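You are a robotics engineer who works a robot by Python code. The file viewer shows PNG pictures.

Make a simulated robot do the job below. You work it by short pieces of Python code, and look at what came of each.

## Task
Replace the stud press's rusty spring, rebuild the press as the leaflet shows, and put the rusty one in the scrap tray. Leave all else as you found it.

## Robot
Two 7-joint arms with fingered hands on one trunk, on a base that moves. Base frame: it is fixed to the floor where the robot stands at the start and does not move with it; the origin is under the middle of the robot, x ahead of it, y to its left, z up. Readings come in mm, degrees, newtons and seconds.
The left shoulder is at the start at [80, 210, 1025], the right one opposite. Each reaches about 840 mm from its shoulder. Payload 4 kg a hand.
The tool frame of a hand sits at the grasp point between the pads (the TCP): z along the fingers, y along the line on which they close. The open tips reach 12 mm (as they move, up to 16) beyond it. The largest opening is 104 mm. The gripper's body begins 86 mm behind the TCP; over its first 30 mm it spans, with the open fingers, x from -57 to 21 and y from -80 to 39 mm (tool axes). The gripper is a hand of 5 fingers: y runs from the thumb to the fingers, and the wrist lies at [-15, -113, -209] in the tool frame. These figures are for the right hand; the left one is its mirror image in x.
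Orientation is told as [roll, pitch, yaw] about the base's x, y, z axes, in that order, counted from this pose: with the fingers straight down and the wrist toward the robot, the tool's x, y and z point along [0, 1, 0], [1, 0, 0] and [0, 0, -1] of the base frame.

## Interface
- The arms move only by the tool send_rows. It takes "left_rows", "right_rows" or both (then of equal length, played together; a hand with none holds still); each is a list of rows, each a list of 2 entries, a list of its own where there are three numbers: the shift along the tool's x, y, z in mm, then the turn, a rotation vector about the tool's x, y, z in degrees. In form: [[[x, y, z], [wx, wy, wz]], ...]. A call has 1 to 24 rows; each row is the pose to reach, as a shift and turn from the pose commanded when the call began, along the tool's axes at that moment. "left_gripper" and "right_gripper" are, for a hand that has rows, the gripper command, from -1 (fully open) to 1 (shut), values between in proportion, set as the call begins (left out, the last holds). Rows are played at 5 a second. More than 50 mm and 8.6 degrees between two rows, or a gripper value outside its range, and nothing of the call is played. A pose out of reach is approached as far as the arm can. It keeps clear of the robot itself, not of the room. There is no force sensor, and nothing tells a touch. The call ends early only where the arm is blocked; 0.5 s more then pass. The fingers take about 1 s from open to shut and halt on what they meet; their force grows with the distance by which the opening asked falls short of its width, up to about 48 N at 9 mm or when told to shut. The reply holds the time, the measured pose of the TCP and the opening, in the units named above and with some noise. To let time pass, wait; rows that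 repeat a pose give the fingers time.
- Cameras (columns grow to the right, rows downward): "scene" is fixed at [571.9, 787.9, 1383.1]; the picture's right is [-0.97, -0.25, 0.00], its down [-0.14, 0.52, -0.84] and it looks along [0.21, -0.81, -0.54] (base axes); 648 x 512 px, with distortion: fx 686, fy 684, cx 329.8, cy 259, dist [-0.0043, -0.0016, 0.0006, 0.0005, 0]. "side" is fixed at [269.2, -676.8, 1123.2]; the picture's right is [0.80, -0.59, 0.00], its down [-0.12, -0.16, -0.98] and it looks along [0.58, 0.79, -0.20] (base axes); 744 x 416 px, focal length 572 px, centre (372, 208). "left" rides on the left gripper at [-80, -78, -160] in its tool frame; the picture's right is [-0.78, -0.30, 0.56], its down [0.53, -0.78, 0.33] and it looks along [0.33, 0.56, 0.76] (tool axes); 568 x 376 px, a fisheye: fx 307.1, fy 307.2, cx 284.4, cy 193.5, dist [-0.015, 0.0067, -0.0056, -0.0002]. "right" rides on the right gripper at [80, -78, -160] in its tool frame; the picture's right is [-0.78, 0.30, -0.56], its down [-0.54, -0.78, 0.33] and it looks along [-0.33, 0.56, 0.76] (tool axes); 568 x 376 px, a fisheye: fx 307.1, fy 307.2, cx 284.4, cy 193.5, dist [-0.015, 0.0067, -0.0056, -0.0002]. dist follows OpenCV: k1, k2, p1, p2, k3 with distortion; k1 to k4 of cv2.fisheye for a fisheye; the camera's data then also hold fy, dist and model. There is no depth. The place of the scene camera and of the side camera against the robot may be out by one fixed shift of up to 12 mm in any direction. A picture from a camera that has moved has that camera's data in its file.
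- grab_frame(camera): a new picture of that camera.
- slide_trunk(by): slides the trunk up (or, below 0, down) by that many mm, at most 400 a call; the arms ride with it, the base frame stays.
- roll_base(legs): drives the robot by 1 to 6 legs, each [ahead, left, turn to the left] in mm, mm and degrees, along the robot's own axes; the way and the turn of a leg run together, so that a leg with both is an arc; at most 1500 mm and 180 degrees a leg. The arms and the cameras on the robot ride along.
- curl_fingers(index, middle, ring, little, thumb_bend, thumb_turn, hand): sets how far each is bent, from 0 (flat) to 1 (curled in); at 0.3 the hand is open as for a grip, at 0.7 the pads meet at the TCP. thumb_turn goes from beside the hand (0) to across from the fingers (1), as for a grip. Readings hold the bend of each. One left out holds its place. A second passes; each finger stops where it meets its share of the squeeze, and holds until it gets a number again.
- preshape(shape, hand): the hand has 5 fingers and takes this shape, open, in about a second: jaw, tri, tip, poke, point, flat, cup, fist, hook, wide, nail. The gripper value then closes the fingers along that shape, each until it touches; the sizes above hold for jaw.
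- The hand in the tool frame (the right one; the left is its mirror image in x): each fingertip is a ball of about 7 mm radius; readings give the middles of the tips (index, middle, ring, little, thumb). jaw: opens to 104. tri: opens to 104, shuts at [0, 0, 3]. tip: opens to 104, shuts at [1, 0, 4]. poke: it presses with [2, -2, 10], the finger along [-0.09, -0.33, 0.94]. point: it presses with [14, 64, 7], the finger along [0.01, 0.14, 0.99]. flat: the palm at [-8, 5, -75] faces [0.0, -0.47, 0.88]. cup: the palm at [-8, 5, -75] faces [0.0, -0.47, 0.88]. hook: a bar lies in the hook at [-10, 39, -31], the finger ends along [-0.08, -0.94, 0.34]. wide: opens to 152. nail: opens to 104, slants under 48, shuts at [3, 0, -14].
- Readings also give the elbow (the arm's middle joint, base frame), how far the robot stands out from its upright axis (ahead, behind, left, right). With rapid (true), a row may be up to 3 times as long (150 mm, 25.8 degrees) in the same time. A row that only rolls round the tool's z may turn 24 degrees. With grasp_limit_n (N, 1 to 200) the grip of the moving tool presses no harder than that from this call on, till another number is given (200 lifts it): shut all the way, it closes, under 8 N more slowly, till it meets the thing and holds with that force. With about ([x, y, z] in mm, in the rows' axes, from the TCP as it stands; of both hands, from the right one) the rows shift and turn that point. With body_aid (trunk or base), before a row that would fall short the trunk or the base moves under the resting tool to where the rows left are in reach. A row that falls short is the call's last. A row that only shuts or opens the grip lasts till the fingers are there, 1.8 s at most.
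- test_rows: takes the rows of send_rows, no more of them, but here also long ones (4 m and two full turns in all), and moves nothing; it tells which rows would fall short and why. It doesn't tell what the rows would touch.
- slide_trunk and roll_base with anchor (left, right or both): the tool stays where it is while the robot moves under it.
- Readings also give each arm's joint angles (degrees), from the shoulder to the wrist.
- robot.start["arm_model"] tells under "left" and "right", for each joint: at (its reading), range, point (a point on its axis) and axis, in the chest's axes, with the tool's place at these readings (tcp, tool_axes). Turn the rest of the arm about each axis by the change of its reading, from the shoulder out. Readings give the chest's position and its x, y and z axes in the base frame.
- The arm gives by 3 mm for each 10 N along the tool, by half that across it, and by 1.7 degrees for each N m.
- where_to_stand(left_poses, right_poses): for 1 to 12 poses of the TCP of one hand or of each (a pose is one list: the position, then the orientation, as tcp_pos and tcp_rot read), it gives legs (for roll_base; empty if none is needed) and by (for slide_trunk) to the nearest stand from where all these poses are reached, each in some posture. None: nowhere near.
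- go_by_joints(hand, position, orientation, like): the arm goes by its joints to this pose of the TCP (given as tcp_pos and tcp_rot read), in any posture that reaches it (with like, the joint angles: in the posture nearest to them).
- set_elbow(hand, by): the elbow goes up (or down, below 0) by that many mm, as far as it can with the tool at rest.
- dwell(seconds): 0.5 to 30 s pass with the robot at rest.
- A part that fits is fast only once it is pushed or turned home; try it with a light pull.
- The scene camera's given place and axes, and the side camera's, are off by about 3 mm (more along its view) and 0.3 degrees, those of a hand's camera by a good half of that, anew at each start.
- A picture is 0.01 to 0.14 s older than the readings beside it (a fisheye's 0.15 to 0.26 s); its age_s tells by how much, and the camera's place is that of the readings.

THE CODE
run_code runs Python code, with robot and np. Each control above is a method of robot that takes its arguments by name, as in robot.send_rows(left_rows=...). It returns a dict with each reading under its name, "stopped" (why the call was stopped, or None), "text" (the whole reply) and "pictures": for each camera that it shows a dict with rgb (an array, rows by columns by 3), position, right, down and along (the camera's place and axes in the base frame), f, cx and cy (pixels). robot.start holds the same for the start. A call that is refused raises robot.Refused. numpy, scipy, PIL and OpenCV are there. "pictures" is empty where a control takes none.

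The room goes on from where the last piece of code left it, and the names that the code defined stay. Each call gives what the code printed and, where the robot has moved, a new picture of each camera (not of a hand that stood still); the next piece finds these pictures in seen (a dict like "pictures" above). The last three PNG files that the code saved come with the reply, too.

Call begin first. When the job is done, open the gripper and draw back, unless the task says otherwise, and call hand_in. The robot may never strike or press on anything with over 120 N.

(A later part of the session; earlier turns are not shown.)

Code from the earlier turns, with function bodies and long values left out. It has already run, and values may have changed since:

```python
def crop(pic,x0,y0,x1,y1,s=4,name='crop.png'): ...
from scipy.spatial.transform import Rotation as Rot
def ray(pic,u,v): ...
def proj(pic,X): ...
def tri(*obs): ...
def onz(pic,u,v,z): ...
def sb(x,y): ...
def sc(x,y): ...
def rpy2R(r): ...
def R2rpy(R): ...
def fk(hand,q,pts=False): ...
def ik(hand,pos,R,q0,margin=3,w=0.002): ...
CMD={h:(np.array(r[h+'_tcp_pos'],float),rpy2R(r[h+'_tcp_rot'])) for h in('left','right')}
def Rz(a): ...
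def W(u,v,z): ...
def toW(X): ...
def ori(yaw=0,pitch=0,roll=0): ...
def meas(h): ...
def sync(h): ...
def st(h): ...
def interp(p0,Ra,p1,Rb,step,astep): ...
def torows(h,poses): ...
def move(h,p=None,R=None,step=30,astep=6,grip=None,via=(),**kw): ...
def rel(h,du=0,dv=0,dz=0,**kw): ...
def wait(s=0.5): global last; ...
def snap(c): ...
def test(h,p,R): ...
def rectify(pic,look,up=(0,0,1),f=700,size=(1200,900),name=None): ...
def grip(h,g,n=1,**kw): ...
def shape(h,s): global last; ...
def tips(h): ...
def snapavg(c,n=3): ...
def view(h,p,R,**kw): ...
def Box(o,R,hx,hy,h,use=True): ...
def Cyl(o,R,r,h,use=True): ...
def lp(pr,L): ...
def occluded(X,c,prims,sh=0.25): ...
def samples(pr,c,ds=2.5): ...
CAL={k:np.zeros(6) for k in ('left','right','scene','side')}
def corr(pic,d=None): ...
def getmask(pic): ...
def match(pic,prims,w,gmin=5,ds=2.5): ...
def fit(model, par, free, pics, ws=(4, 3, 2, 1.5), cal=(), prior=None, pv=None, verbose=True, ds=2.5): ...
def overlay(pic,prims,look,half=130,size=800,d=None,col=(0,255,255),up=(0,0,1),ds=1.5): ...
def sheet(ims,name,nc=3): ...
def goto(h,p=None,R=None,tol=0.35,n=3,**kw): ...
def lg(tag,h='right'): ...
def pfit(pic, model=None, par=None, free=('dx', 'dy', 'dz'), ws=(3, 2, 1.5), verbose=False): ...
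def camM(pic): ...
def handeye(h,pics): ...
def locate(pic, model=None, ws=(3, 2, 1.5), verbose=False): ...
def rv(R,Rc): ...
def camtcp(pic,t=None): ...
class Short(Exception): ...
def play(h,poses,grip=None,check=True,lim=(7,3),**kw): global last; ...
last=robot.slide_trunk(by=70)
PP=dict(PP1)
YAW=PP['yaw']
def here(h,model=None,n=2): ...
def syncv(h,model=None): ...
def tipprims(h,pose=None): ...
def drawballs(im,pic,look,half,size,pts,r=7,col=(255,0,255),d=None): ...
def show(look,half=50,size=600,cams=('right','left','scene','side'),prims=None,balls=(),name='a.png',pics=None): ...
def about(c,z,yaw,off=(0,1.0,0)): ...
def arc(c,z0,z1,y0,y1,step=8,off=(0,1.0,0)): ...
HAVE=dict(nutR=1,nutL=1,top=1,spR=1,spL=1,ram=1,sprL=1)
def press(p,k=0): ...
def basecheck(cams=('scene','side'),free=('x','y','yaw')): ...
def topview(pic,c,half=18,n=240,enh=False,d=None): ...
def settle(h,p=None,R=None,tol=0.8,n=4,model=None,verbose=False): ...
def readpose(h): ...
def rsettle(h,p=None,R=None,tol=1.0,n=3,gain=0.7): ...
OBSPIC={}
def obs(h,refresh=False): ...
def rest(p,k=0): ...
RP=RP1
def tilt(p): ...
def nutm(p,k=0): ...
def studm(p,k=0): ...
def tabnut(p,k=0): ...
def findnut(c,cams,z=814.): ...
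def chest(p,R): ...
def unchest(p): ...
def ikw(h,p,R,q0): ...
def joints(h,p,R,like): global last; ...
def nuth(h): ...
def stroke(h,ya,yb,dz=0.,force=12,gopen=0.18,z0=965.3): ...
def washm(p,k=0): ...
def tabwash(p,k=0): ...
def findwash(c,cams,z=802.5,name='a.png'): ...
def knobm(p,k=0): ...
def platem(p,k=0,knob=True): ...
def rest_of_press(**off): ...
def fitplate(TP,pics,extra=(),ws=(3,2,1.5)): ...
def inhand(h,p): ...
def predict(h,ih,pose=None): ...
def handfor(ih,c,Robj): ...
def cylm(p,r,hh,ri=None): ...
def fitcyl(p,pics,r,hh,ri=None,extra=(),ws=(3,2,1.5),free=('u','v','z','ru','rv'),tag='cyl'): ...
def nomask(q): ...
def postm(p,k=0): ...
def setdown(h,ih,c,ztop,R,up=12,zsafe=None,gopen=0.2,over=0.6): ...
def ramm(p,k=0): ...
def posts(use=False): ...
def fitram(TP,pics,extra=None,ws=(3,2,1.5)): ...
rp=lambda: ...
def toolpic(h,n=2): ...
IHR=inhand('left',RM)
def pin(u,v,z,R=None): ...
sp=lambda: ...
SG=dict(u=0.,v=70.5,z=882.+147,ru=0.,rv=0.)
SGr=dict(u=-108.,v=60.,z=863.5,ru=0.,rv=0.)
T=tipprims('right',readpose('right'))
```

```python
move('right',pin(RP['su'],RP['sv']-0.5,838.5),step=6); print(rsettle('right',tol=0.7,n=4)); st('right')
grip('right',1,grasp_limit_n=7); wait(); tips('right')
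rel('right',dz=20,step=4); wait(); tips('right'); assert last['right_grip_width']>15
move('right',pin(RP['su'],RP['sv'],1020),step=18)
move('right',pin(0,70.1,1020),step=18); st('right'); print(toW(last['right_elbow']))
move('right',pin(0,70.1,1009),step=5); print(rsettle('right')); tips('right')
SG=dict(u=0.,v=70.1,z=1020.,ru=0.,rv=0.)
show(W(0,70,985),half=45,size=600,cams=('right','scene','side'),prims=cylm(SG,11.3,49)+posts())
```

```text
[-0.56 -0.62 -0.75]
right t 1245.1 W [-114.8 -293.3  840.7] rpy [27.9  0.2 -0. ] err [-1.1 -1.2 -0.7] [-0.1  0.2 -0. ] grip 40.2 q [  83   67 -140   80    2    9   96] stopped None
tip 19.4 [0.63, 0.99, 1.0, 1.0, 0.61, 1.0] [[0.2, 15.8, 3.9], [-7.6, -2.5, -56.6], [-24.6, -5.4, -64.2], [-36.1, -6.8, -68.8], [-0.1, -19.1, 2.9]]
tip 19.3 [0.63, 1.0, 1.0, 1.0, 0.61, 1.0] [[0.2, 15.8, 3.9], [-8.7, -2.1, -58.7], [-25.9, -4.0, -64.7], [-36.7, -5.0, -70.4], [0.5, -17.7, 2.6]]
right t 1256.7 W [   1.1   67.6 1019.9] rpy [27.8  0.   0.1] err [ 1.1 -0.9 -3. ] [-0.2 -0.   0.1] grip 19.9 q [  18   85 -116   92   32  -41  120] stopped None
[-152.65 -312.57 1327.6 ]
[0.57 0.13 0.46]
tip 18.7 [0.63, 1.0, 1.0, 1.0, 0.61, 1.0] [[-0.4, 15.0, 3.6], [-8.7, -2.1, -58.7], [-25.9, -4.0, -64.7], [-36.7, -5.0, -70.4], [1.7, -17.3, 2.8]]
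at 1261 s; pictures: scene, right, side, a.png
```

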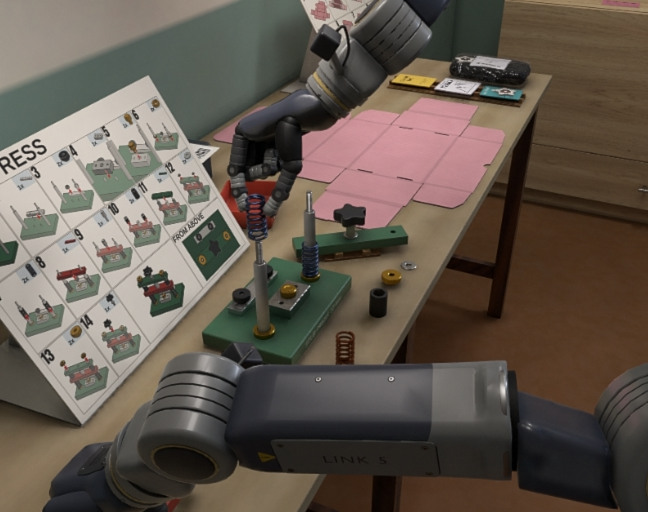

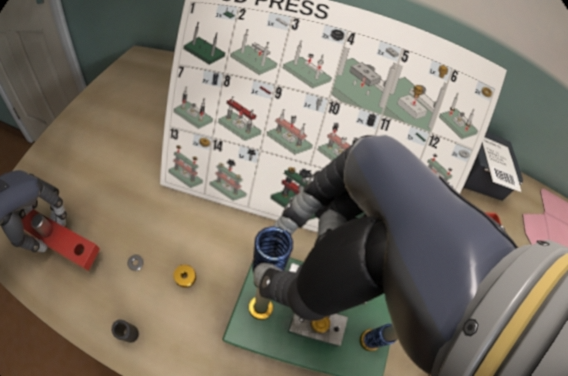

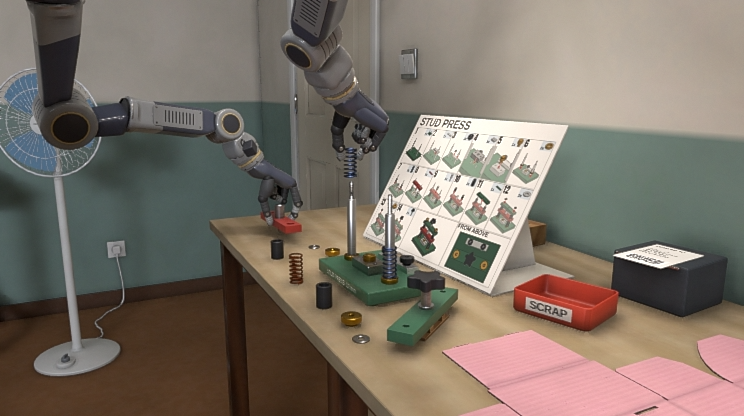

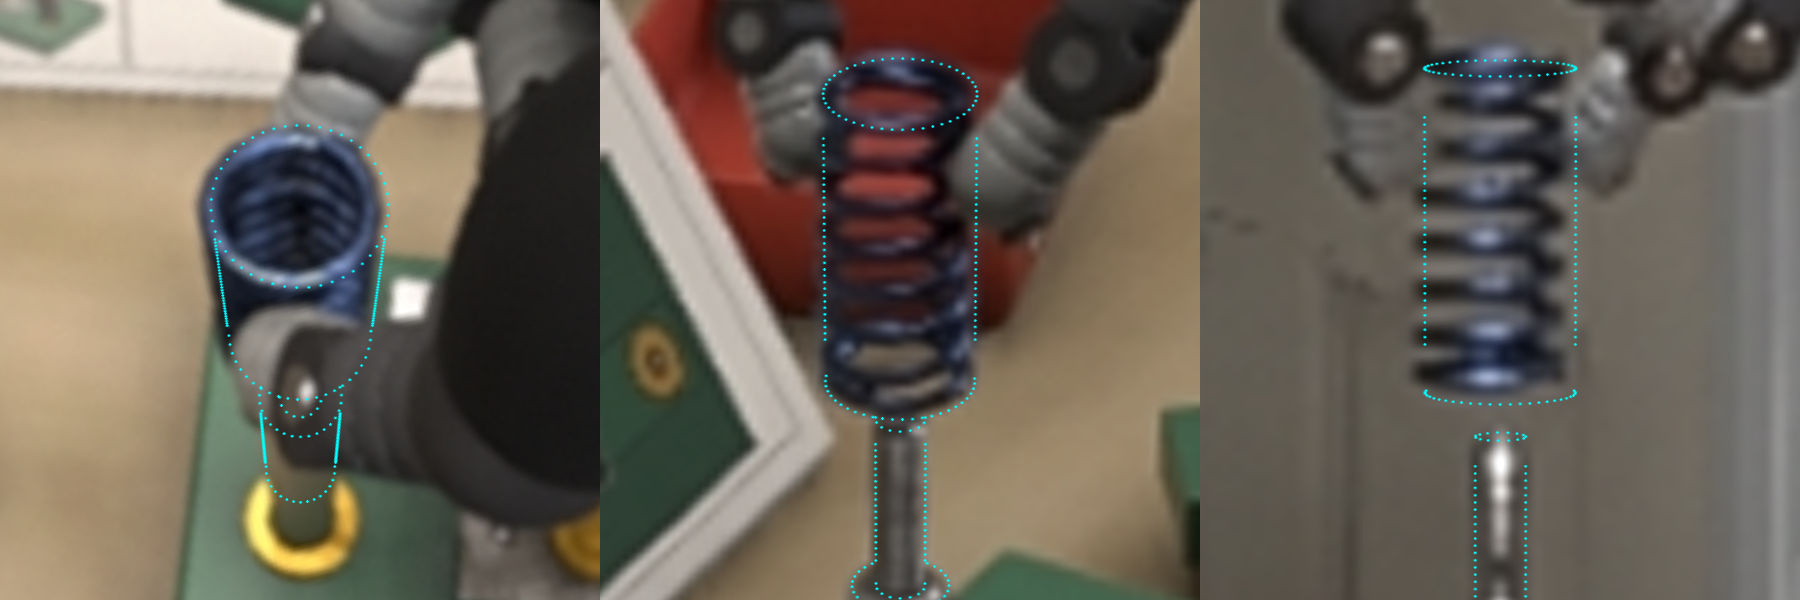

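```python
rel('right',dv=-2.0,dz=-3); rel('right',dz=-30,step=5); wait(); st('right')
SG=dict(u=0.,v=70.1,z=1021.-33,ru=0.,rv=0.)
show(W(0,70,950),half=45,size=600,cams=('right','scene','side'),prims=cylm(SG,11.3,49)+posts())
```

```text
right t 1263.4 W [ -0.9  66.6 979.1] rpy [28.1  0.3  0.1] err [-0.9  0.   0.2] [0.1 0.3 0.1] grip 17.9 q [  17   78 -118   88   24  -39  122] stopped None
at 1263 s; pictures: scene, right, side, a.png
```

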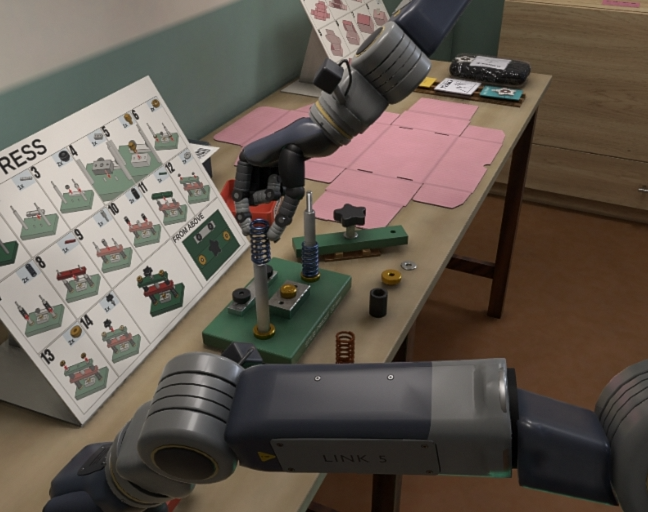

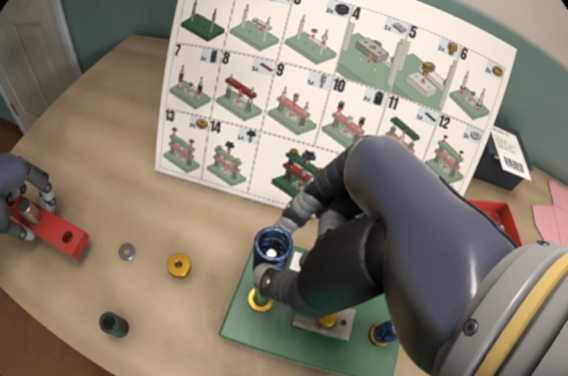

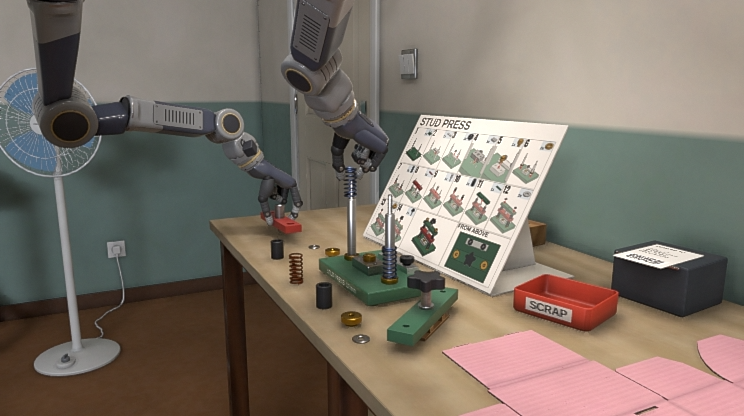

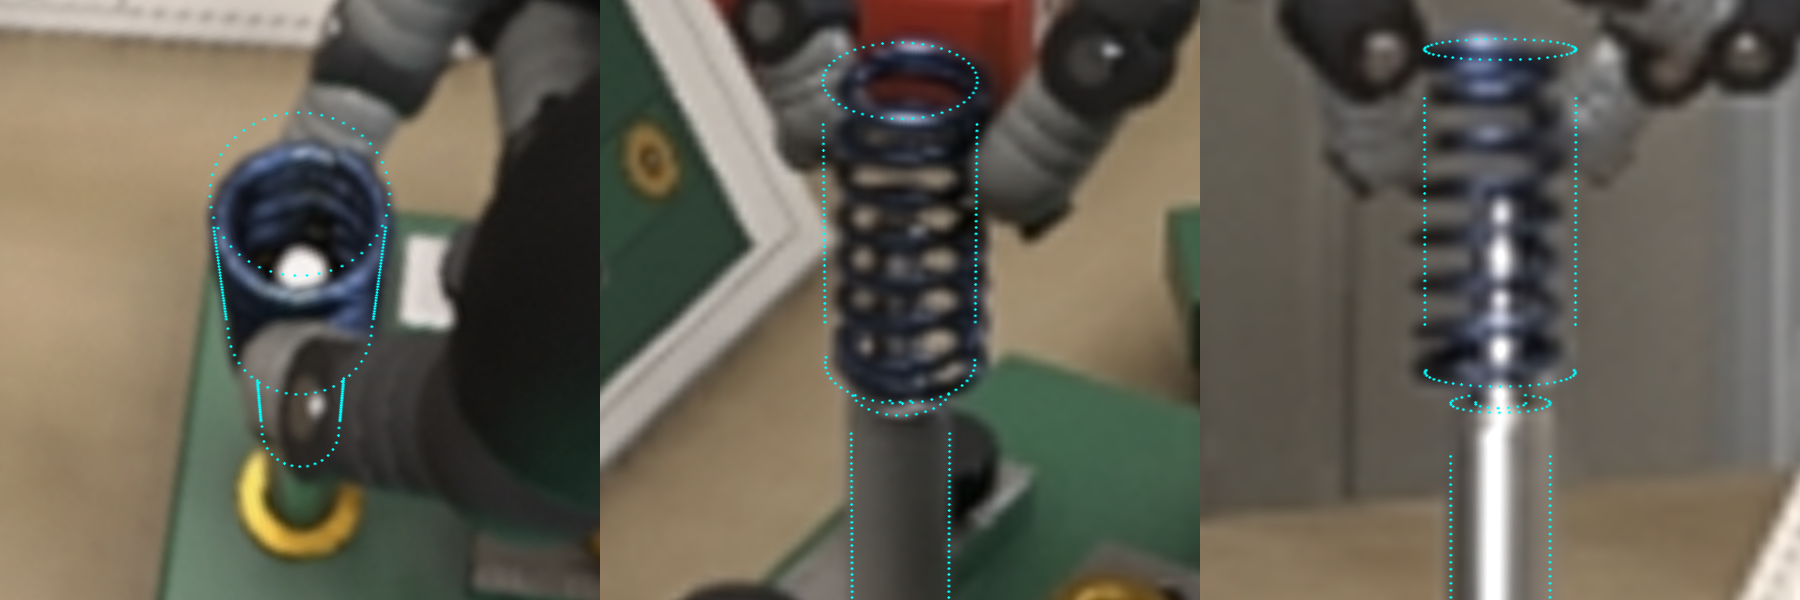

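```python
rel('right',du=1.8,dz=-1); wait(); st('right')
show(W(0,70,945),half=30,size=500,cams=('scene','side'),prims=cylm(dict(SG,z=987.),11.3,49)+posts(),name='b.png')
rel('right',dz=-12,step=1.5); wait(); st('right'); tips('right')
SG=dict(u=0.,v=70.1,z=975.,ru=0.,rv=0.)
show(W(0,70,950),half=45,size=600,cams=('right','scene','side'),prims=cylm(SG,11.3,49)+posts())
```

```text
right t 1264.3 W [  0.8  67.9 978.8] rpy [28.1  0.3  0.1] err [-1.   1.3  0.9] [0.1 0.3 0.1] grip 17.9 q [  17   77 -118   87   25  -39  122] stopped None
right t 1266.9 W [  1.4  67.7 965.1] rpy [28.1  0.3  0.1] err [-0.4  1.1 -0.8] [0.1 0.3 0.1] grip 17.9 q [  17   76 -119   86   23  -38  123] stopped None
tip 17.9 [0.63, 1.0, 1.0, 1.0, 0.62, 1.0] [[-0.4, 15.0, 3.6], [-8.7, -2.1, -58.7], [-25.9, -4.0, -64.7], [-36.7, -5.0, -70.4], [-0.1, -18.6, 2.3]]
at 1267 s; pictures: scene, right, side, b.png, a.png
```

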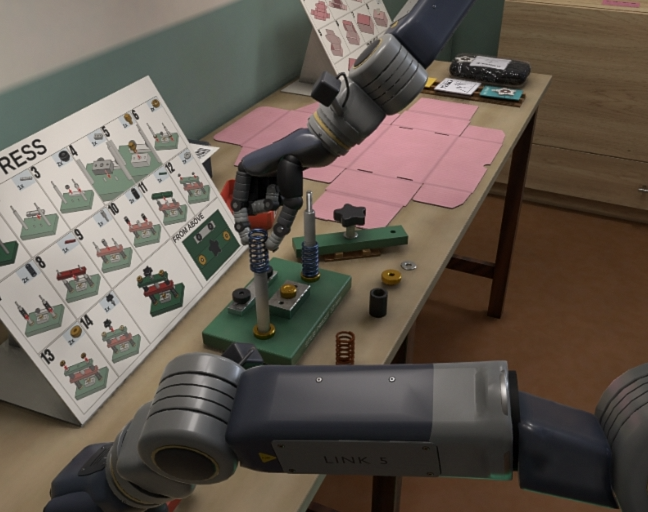

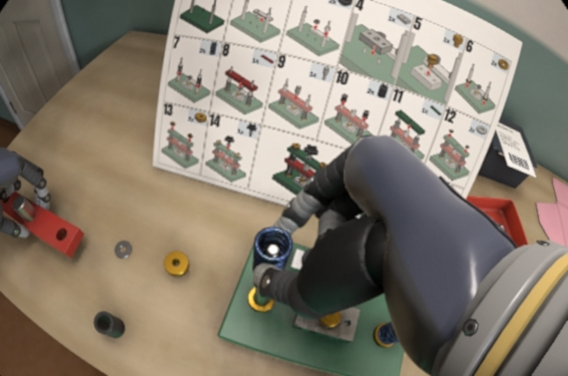

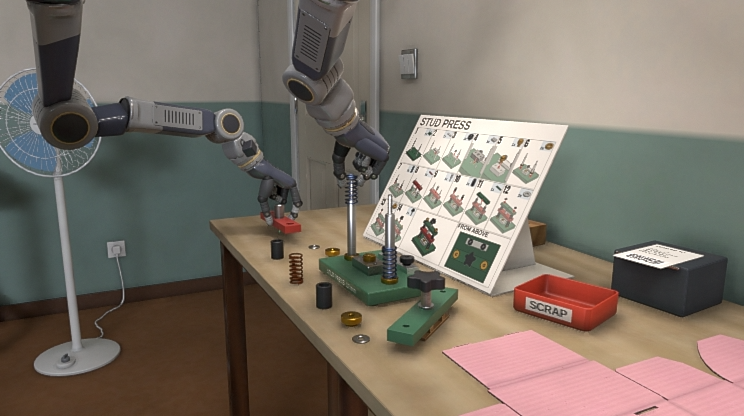

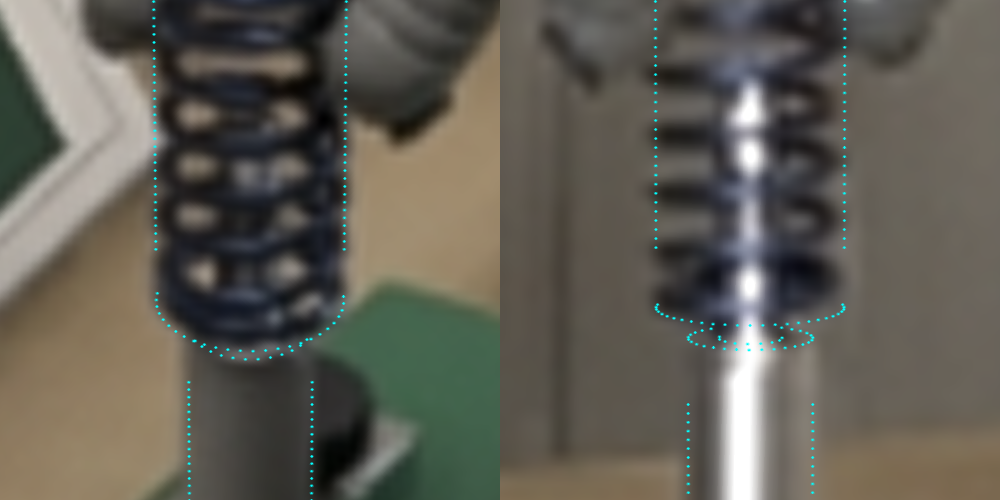

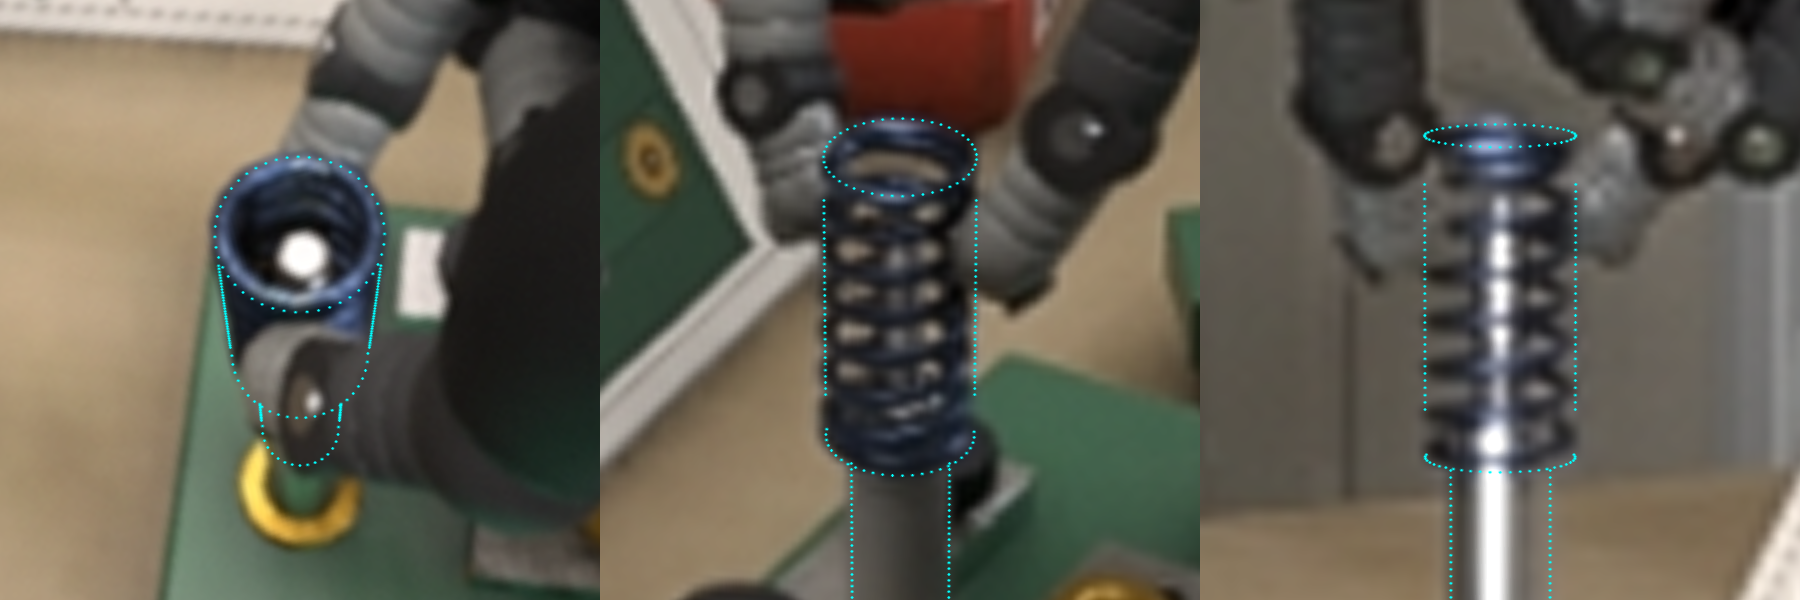

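```python
for d in (30,30,26):
    rel('right',dz=-d,step=4); st('right')
rel('right',dz=-7,step=2); wait(); st('right'); tips('right')
SG=dict(u=0.,v=70.1,z=882.,ru=0.,rv=0.)
show(W(0,70,860),half=45,size=600,cams=('right','scene','side'),prims=cylm(SG,11.3,49),name='b.png')
grip('right',0.22); wait(); rel('right',dz=40,step=8); rel('right',dz=110,step=20); HAVE['sprL']=1
move('right',W(-80,-130,1030),ori(20,-5),step=30)
move('right',W(-115,-160,945),ori(40,-27)); wait(); st('right'); tips('left')
qo=obs('right',True); print(OBSPIC['right']['d']-CAL['right'])
show(W(0,0,870),half=110,size=600,cams=('right','scene','side'),prims=[],pics=dict(right=qo))
```

```text
right t 1268.7 W [ -0.7  68.  936.8] rpy [28.1  0.3  0.1] err [-2.5  1.5  0.9] [0.1 0.3 0.1] grip 18.1 q [  16   72 -120   82   19  -37  124] stopped None
right t 1270.6 W [  0.8  66.4 905.2] rpy [28.1  0.3  0.1] err [-1.  -0.2 -0.7] [0.1 0.3 0.1] grip 18.1 q [  16   67 -120   77   14  -34  125] stopped None
right t 1272.9 W [  1.1  67.8 881. ] rpy [28.1  0.3  0.1] err [-0.7  1.3  1.1] [0.1 0.3 0.1] grip 18.1 q [  14   63 -120   72   11  -32  126] stopped None
right t 1274.5 W [  1.7  67.7 872.9] rpy [28.1  0.3  0.1] err [-0.1  1.2 -0. ] [0.1 0.3 0.1] grip 18.2 q [  14   62 -119   71   10  -32  126] stopped None
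tip 18.2 [0.63, 1.0, 1.0, 1.0, 0.62, 1.0] [[-0.4, 15.0, 3.6], [-8.7, -2.1, -58.7], [-25.9, -4.0, -64.7], [-36.7, -5.0, -70.4], [0.2, -17.9, 2.5]]
right t 1285.2 W [-117.8 -158.4  946.5] rpy [  0.3 -27.   39.8] err [-2.8  1.6  1.5] [ 0.2  0.2 -0.1] grip 40.2 q [  98   57 -135  106  -54    5   93] stopped None
tri 25.1 [0.59, 0.59, 1.0, 1.0, 0.58, 1.0] [[-8.0, 21.5, 3.7], [9.0, 22.8, 3.8], [24.6, -4.7, -65.6], [37.5, -6.6, -69.2], [-0.6, -23.6, 3.2]]
[-0.04  0.88 -0.93 -0.08  0.12  0.05]
at 1285 s; pictures: scene, right, side, b.png, a.png
```

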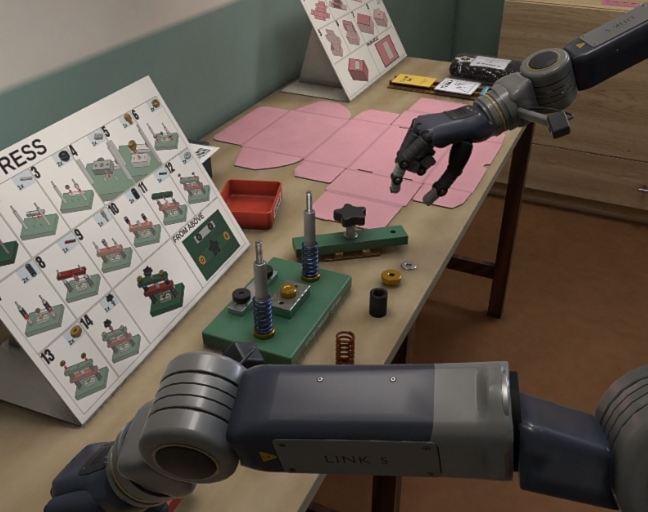

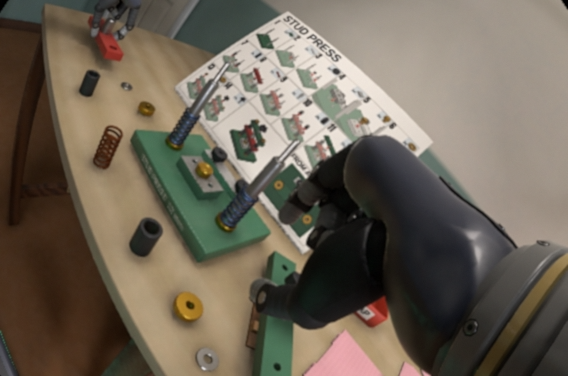

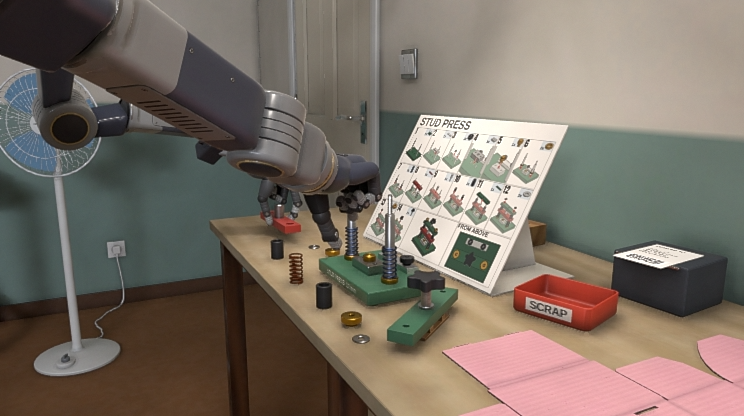

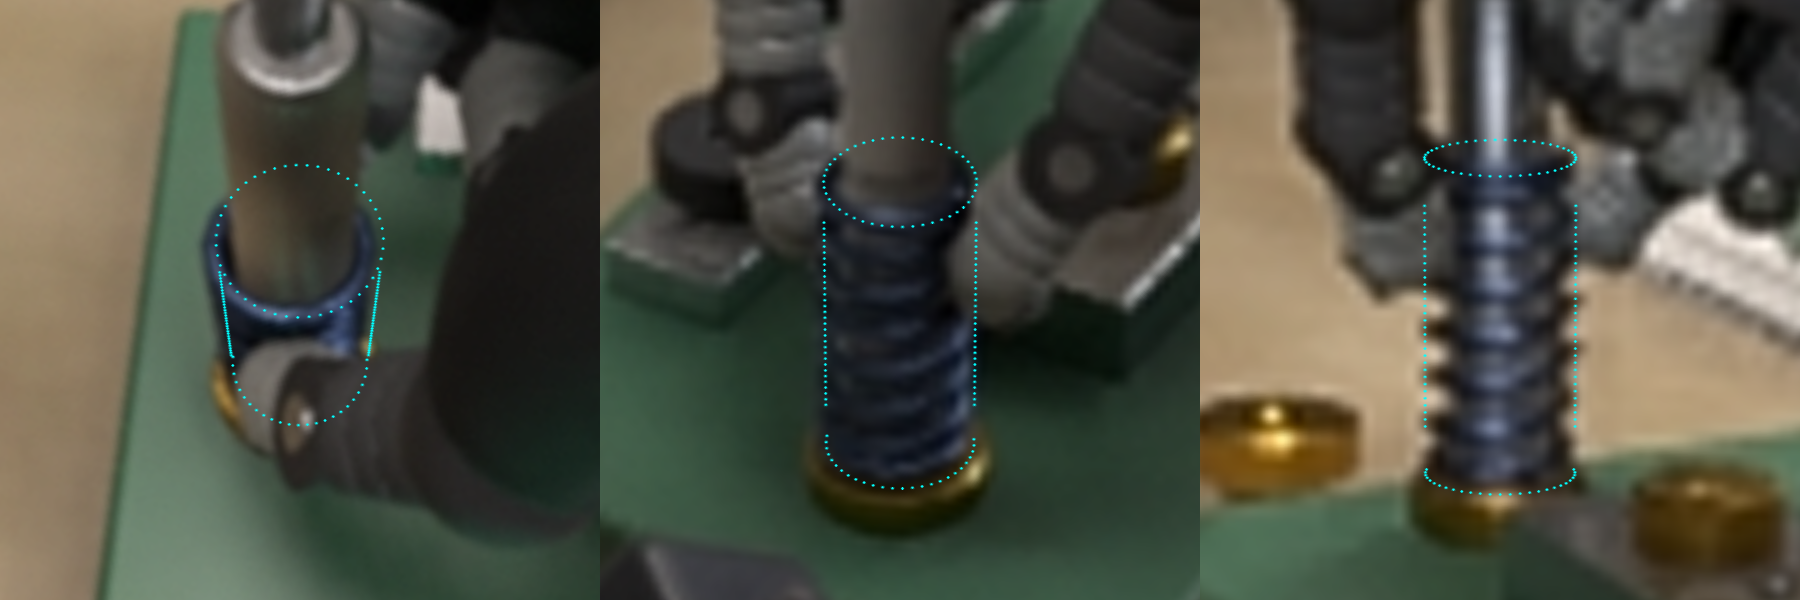

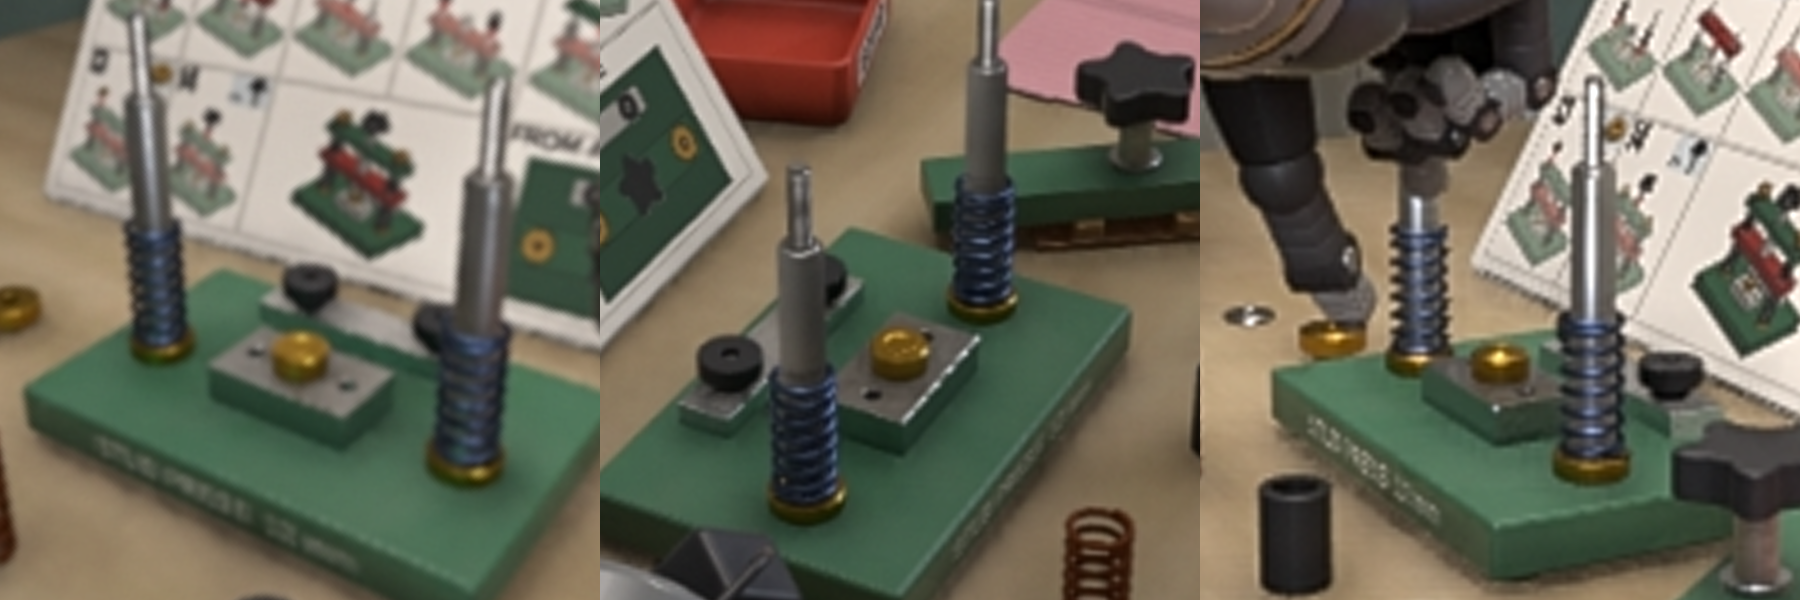

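```python
def posts(use=False):
    R=Rz(YAW); out=[]
    for s in (1,-1): out+=[Cyl(W(0,s*70,882),R,7.8,934.3-882,use),Cyl(W(0,s*70,934.3),R,3.8,30,use)]
    return out
def bare(p,k=0): return press(p)+posts(True)
def obs(h,refresh=False,model=None):
    if refresh or h not in OBSPIC:
        pic=snapavg(h,3); locate(pic,model); OBSPIC[h]=pic; pic['fix']=corr(pic,pic['d']-CAL[h])
    pic=snapavg(h,2); f=OBSPIC[h]['fix']
    for k in ('position','right','down','along'): pic[k]=f[k]
    return pic
qo=obs('right',True,bare); print(OBSPIC['right']['d']-CAL['right'])
pics=[snapavg('scene',3),snapavg('side',3)]
pb_,_,_=fit(lambda p,k:press(p),PP,['x','y','yaw'],pics,ws=(2,1.5)); print(toW([pb_['x'],pb_['y'],0]),pb_['yaw']-YAW)
move('left',W(-30,385,1005),step=12)
move('left',W(0,0,1005),step=14); print(rsettle('left')); wait(1.5); st('left'); tips('left')
RM=predict('left',IHR); RM=fitram(RM,rp(),extra=posts(),ws=(4,3,2,1.5))
IHR=inhand('left',RM); print(IHR[0])
show(W(0,0,970),half=120,size=600,pics=dict(right=obs('right')),cams=('right','left','scene'),prims=ramm(RM)+posts())
```

```text
[ 0.22  0.66 -1.   -0.13  0.1   0.11]
rms [(276, 0.21), (271, 0.49)]
{'x': 812.6, 'y': 68.94, 'yaw': -9.22}
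[ 0.58 -0.42  0.  ] 0.1447326952676118
[-1.13  0.5   0.26]
left t 1300.2 W [  -1.9    0.5 1005.9] rpy [-0.1 -0.2 -0. ] err [-1.9  0.5  0.9] [-0.1 -0.2 -0. ] grip 24.9 q [ 11  42 -65  90   7 -85  56] stopped None
tri 24.9 [0.59, 0.59, 1.0, 1.0, 0.58, 1.0] [[-9.8, 20.8, 2.7], [8.8, 20.9, 4.0], [24.6, -4.7, -65.6], [37.5, -6.6, -69.2], [-0.3, -22.6, 3.4]]
ram {'u': -1.54, 'v': 1.29, 'z': 1009.5, 'ru': -1.58, 'rv': -0.14, 'rz': 0.02}
[ 0.78 -0.4  -4.29]
at 1300 s; pictures: scene, left, side, a.png
```

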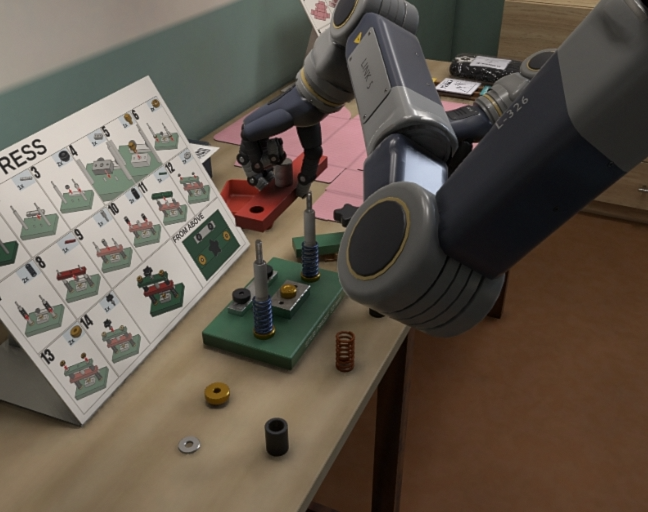

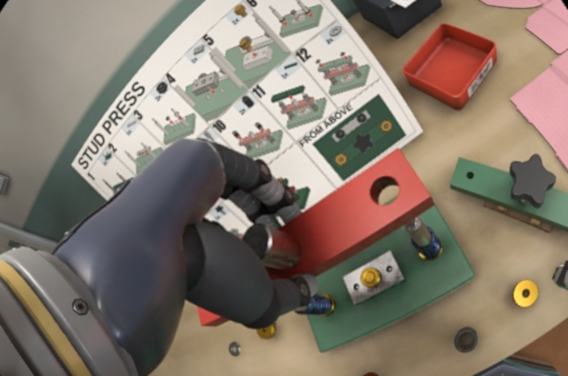

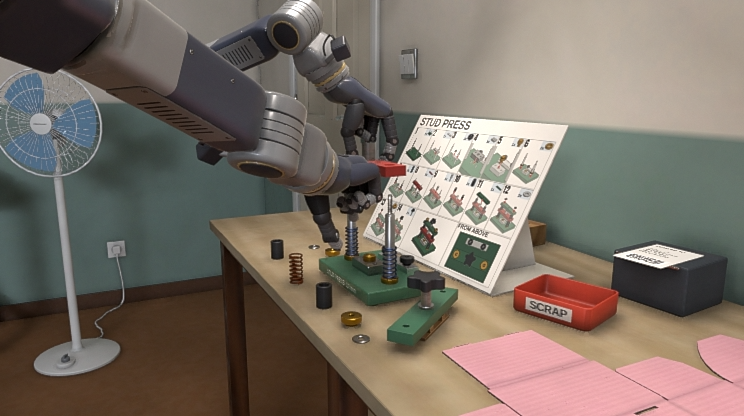

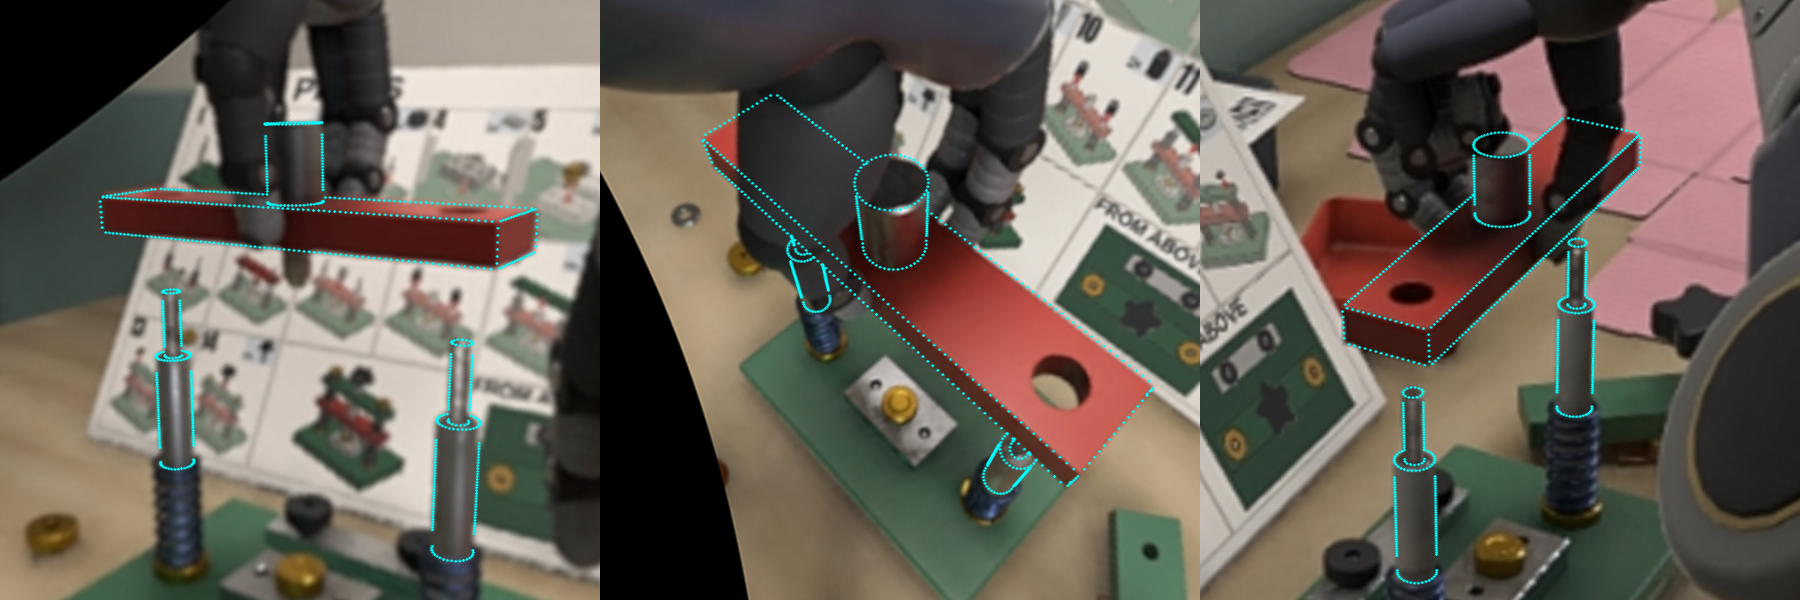

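```python
def correct(h,cur,tgt,gain=1.0,rg=1.0,step=4,astep=2):
    c=W(cur['u'],cur['v'],cur['z']); t=W(tgt['u'],tgt['v'],tgt['z'])
    dR=Rot.from_rotvec(rg*Rot.from_matrix(tilt(tgt)@tilt(cur).T).as_rotvec()).as_matrix()
    d=t-c; d[:2]*=gain
    p,R=CMD[h]; move(h,c+d+dR@(p-c),dR@R,step=step,astep=astep)
    out=dict(cur); w=toW(c+d); out.update(u=w[0],v=w[1],z=w[2])
    for k in ('ru','rv','rz'):
        if k in out: out[k]=cur[k]+rg*(tgt.get(k,0)-cur[k])
    return out
TG=dict(u=0.2,v=0.1,z=985.,ru=0.,rv=-0.3,rz=0.)
for z in (985,960,953):
    TG['z']=z; RM=correct('left',RM,TG,gain=0.9,rg=0.8); wait(1.5); RM=fitram(RM,rp(),extra=posts()); st('left')
show(W(0,0,945),half=120,size=600,pics=dict(right=obs('right')),cams=('right','left','scene'),prims=ramm(RM)+posts())
```

```text
ram {'u': 1.05, 'v': -0.35, 'z': 986.63, 'ru': -0.11, 'rv': -0.33, 'rz': 0.0}
left t 1303.5 W [  2.6  -0.8 982.6] rpy [ 1.4 -0.5 -0. ] err [1.  0.1 2.1] [ 0.1 -0.4 -0. ] grip 24.9 q [ 10  40 -66  86   5 -83  57] stopped None
ram {'u': 0.59, 'v': -0.92, 'z': 959.08, 'ru': -0.16, 'rv': -0.03, 'rz': 0.01}
left t 1306.7 W [  1.7  -2.2 956.6] rpy [ 1.4 -0.5 -0. ] err [ 0.9 -1.6  2.8] [ 0.1 -0.4 -0. ] grip 24.9 q [ 11  38 -68  84   3 -79  58] stopped None
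ram {'u': 0.29, 'v': 1.19, 'z': 952.86, 'ru': 0.16, 'rv': -0.37, 'rz': 2.1}
left t 1308.9 W [  0.8   1.  950.6] rpy [ 1.4 -0.5 -0. ] err [0.3 0.6 2.8] [-0.1 -0.2 -0. ] grip 24.9 q [ 11  38 -69  83   3 -78  58] stopped None
at 1309 s; pictures: scene, left, side, a.png
```

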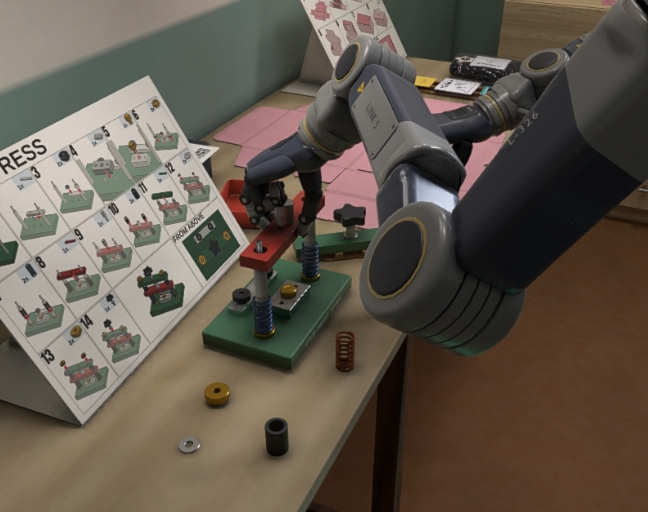

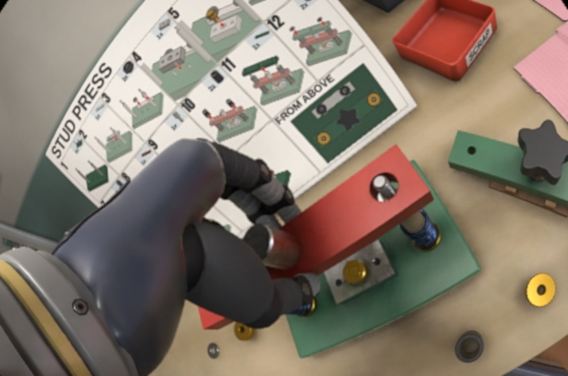

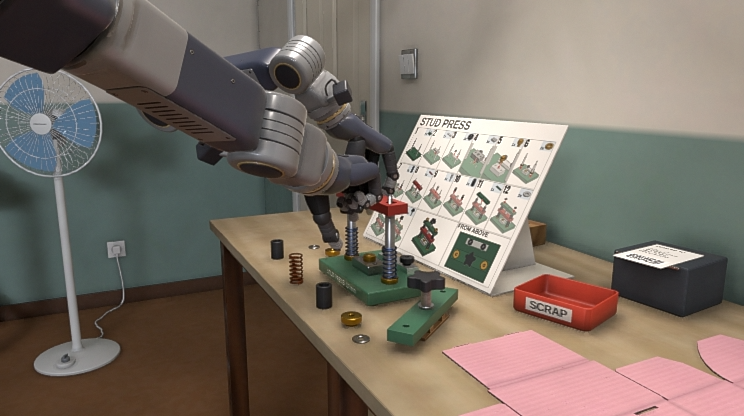

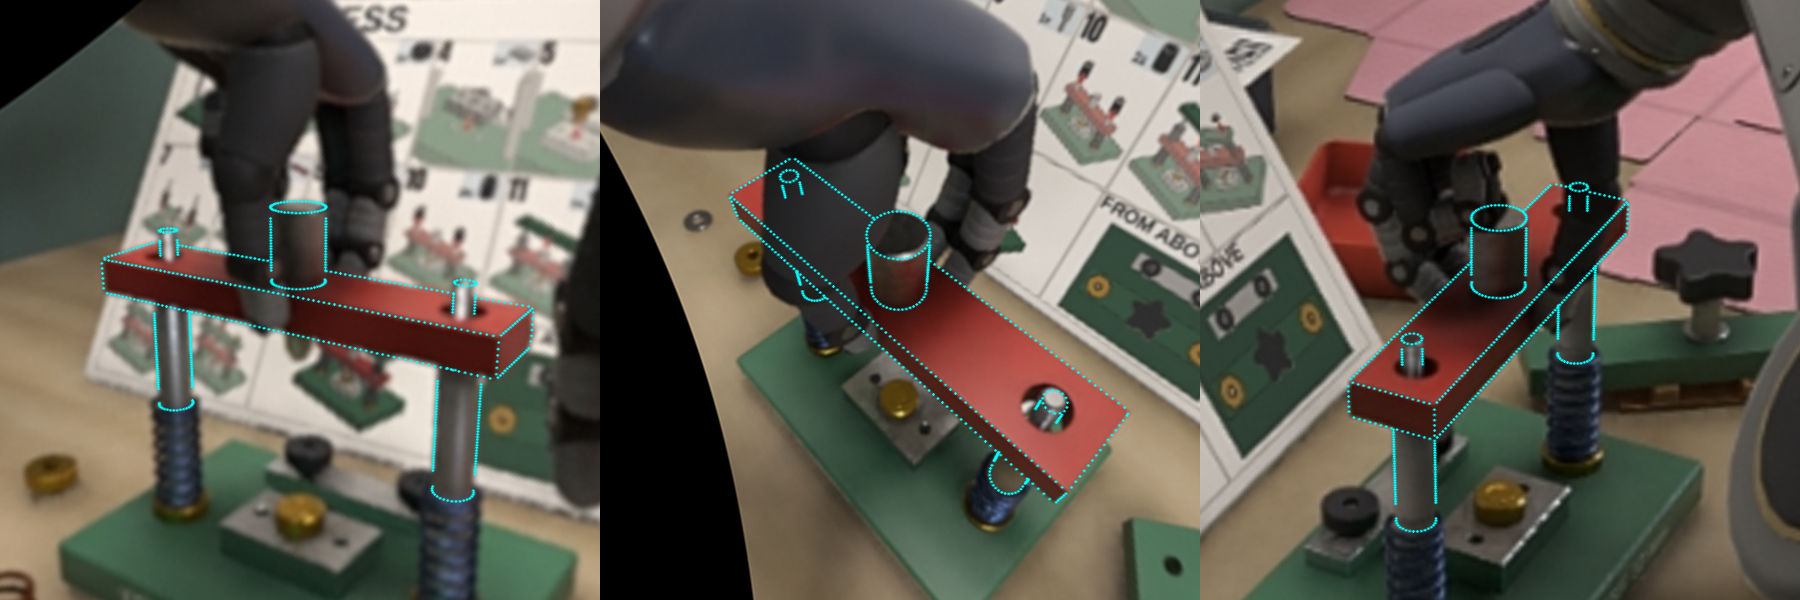

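```python
for i in range(6):
    wait(0.5+0.1*i); RM=fitram(RM,rp(),extra=posts()); print(last['t'],last['left_fingertips'][:2],last['left_fingertips'][4])
```

```text
ram {'u': 0.31, 'v': 1.16, 'z': 952.83, 'ru': 0.16, 'rv': -0.36, 'rz': 2.12}
1309.4 [[-9.3, 21.6, 3.4], [8.8, 20.9, 4.0]] [-0.8, -22.6, 2.7]
ram {'u': 0.31, 'v': 1.46, 'z': 952.88, 'ru': 0.17, 'rv': -0.35, 'rz': 1.34}
1310.0 [[-9.3, 21.6, 3.4], [8.8, 20.9, 4.0]] [-0.8, -22.6, 2.7]
ram {'u': 0.31, 'v': 1.44, 'z': 952.88, 'ru': 0.17, 'rv': -0.36, 'rz': 1.33}
1310.7 [[-9.3, 21.6, 3.4], [8.8, 20.9, 4.0]] [-0.8, -22.6, 2.7]
ram {'u': 0.31, 'v': 1.46, 'z': 952.88, 'ru': 0.17, 'rv': -0.36, 'rz': 1.34}
1311.5 [[-9.3, 21.6, 3.4], [8.8, 20.9, 4.0]] [-0.8, -22.6, 2.7]
ram {'u': 0.4, 'v': 2.28, 'z': 952.94, 'ru': 0.15, 'rv': -0.21, 'rz': -0.55}
1312.4 [[-9.1, 21.4, 2.9], [9.3, 22.2, 4.0]] [1.4, -23.7, 3.2]
ram {'u': 0.31, 'v': 2.13, 'z': 952.96, 'ru': 0.05, 'rv': -0.18, 'rz': -0.42}
1313.4 [[-9.1, 21.4, 2.9], [8.7, 21.1, 3.8]] [-0.1, -24.0, 3.5]
at 1313 s; pictures: scene, side
```

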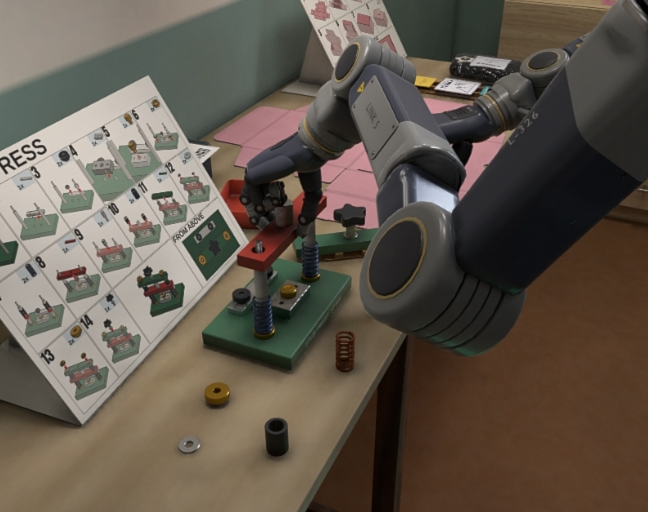

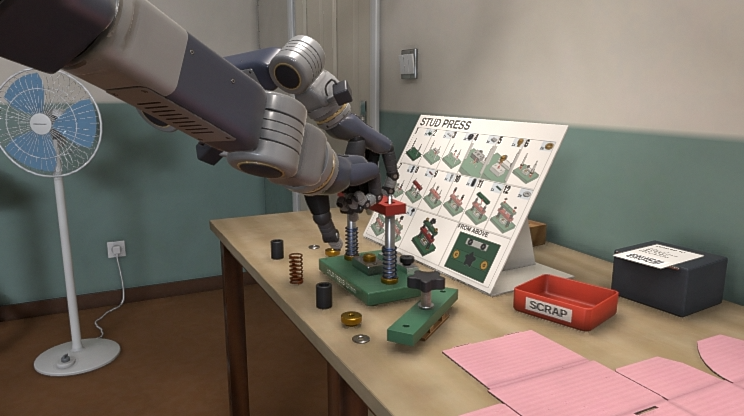

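```python
TG.update(z=951.5); cur=dict(RM,rz=0.,ru=0.,rv=-0.3)
RM=dict(correct('left',cur,TG,gain=0.85),rz=RM['rz']); wait(0.5); RM=fitram(RM,rp(),extra=posts())
for i in range(5):
    if abs(RM['rz'])>1.0:
        wait(0.8); RM=fitram(RM,rp(),extra=posts())
    du=0.7*(TG['u']-RM['u']); dv=0.7*(TG['v']-RM['v'])
    if RM['z']<946: du*=.5; dv*=.5
    zexp=RM['z']-2.2
    rel('left',du,dv,-2.2,step=1.5); wait(0.5); RM['z']=zexp; RM=fitram(RM,rp(),extra=posts())
    if abs(RM['ru'])>1.8 or RM['z']-zexp>2: print('catch?'); break
st('left')
show(W(0,0,940),half=120,size=600,pics=dict(right=obs('right')),cams=('right','left','scene'),prims=ramm(RM)+posts())
```

```text
ram {'u': 0.05, 'v': -1.08, 'z': 951.61, 'ru': -0.14, 'rv': 0.08, 'rz': -0.24}
ram {'u': -0.49, 'v': 0.09, 'z': 948.78, 'ru': -0.23, 'rv': 0.09, 'rz': -0.69}
ram {'u': -0.06, 'v': -0.98, 'z': 947.55, 'ru': -0.47, 'rv': 0.36, 'rz': -0.81}
ram {'u': 0.37, 'v': -0.64, 'z': 944.76, 'ru': -0.28, 'rv': 0.02, 'rz': -0.18}
ram {'u': 0.16, 'v': 0.39, 'z': 942.77, 'ru': -0.41, 'rv': 0.15, 'rz': -0.27}
ram {'u': 0.98, 'v': -0.0, 'z': 940.29, 'ru': -0.43, 'rv': 0.01, 'rz': -0.05}
left t 1320.3 W [  1.1   0.5 938.1] rpy [ 1.3 -0.5 -0. ] err [0.  0.2 2.8] [-0.2 -0.2 -0. ] grip 24.9 q [ 11  37 -69  82   2 -76  59] stopped None
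at 1320 s; pictures: scene, left, side, a.png
```

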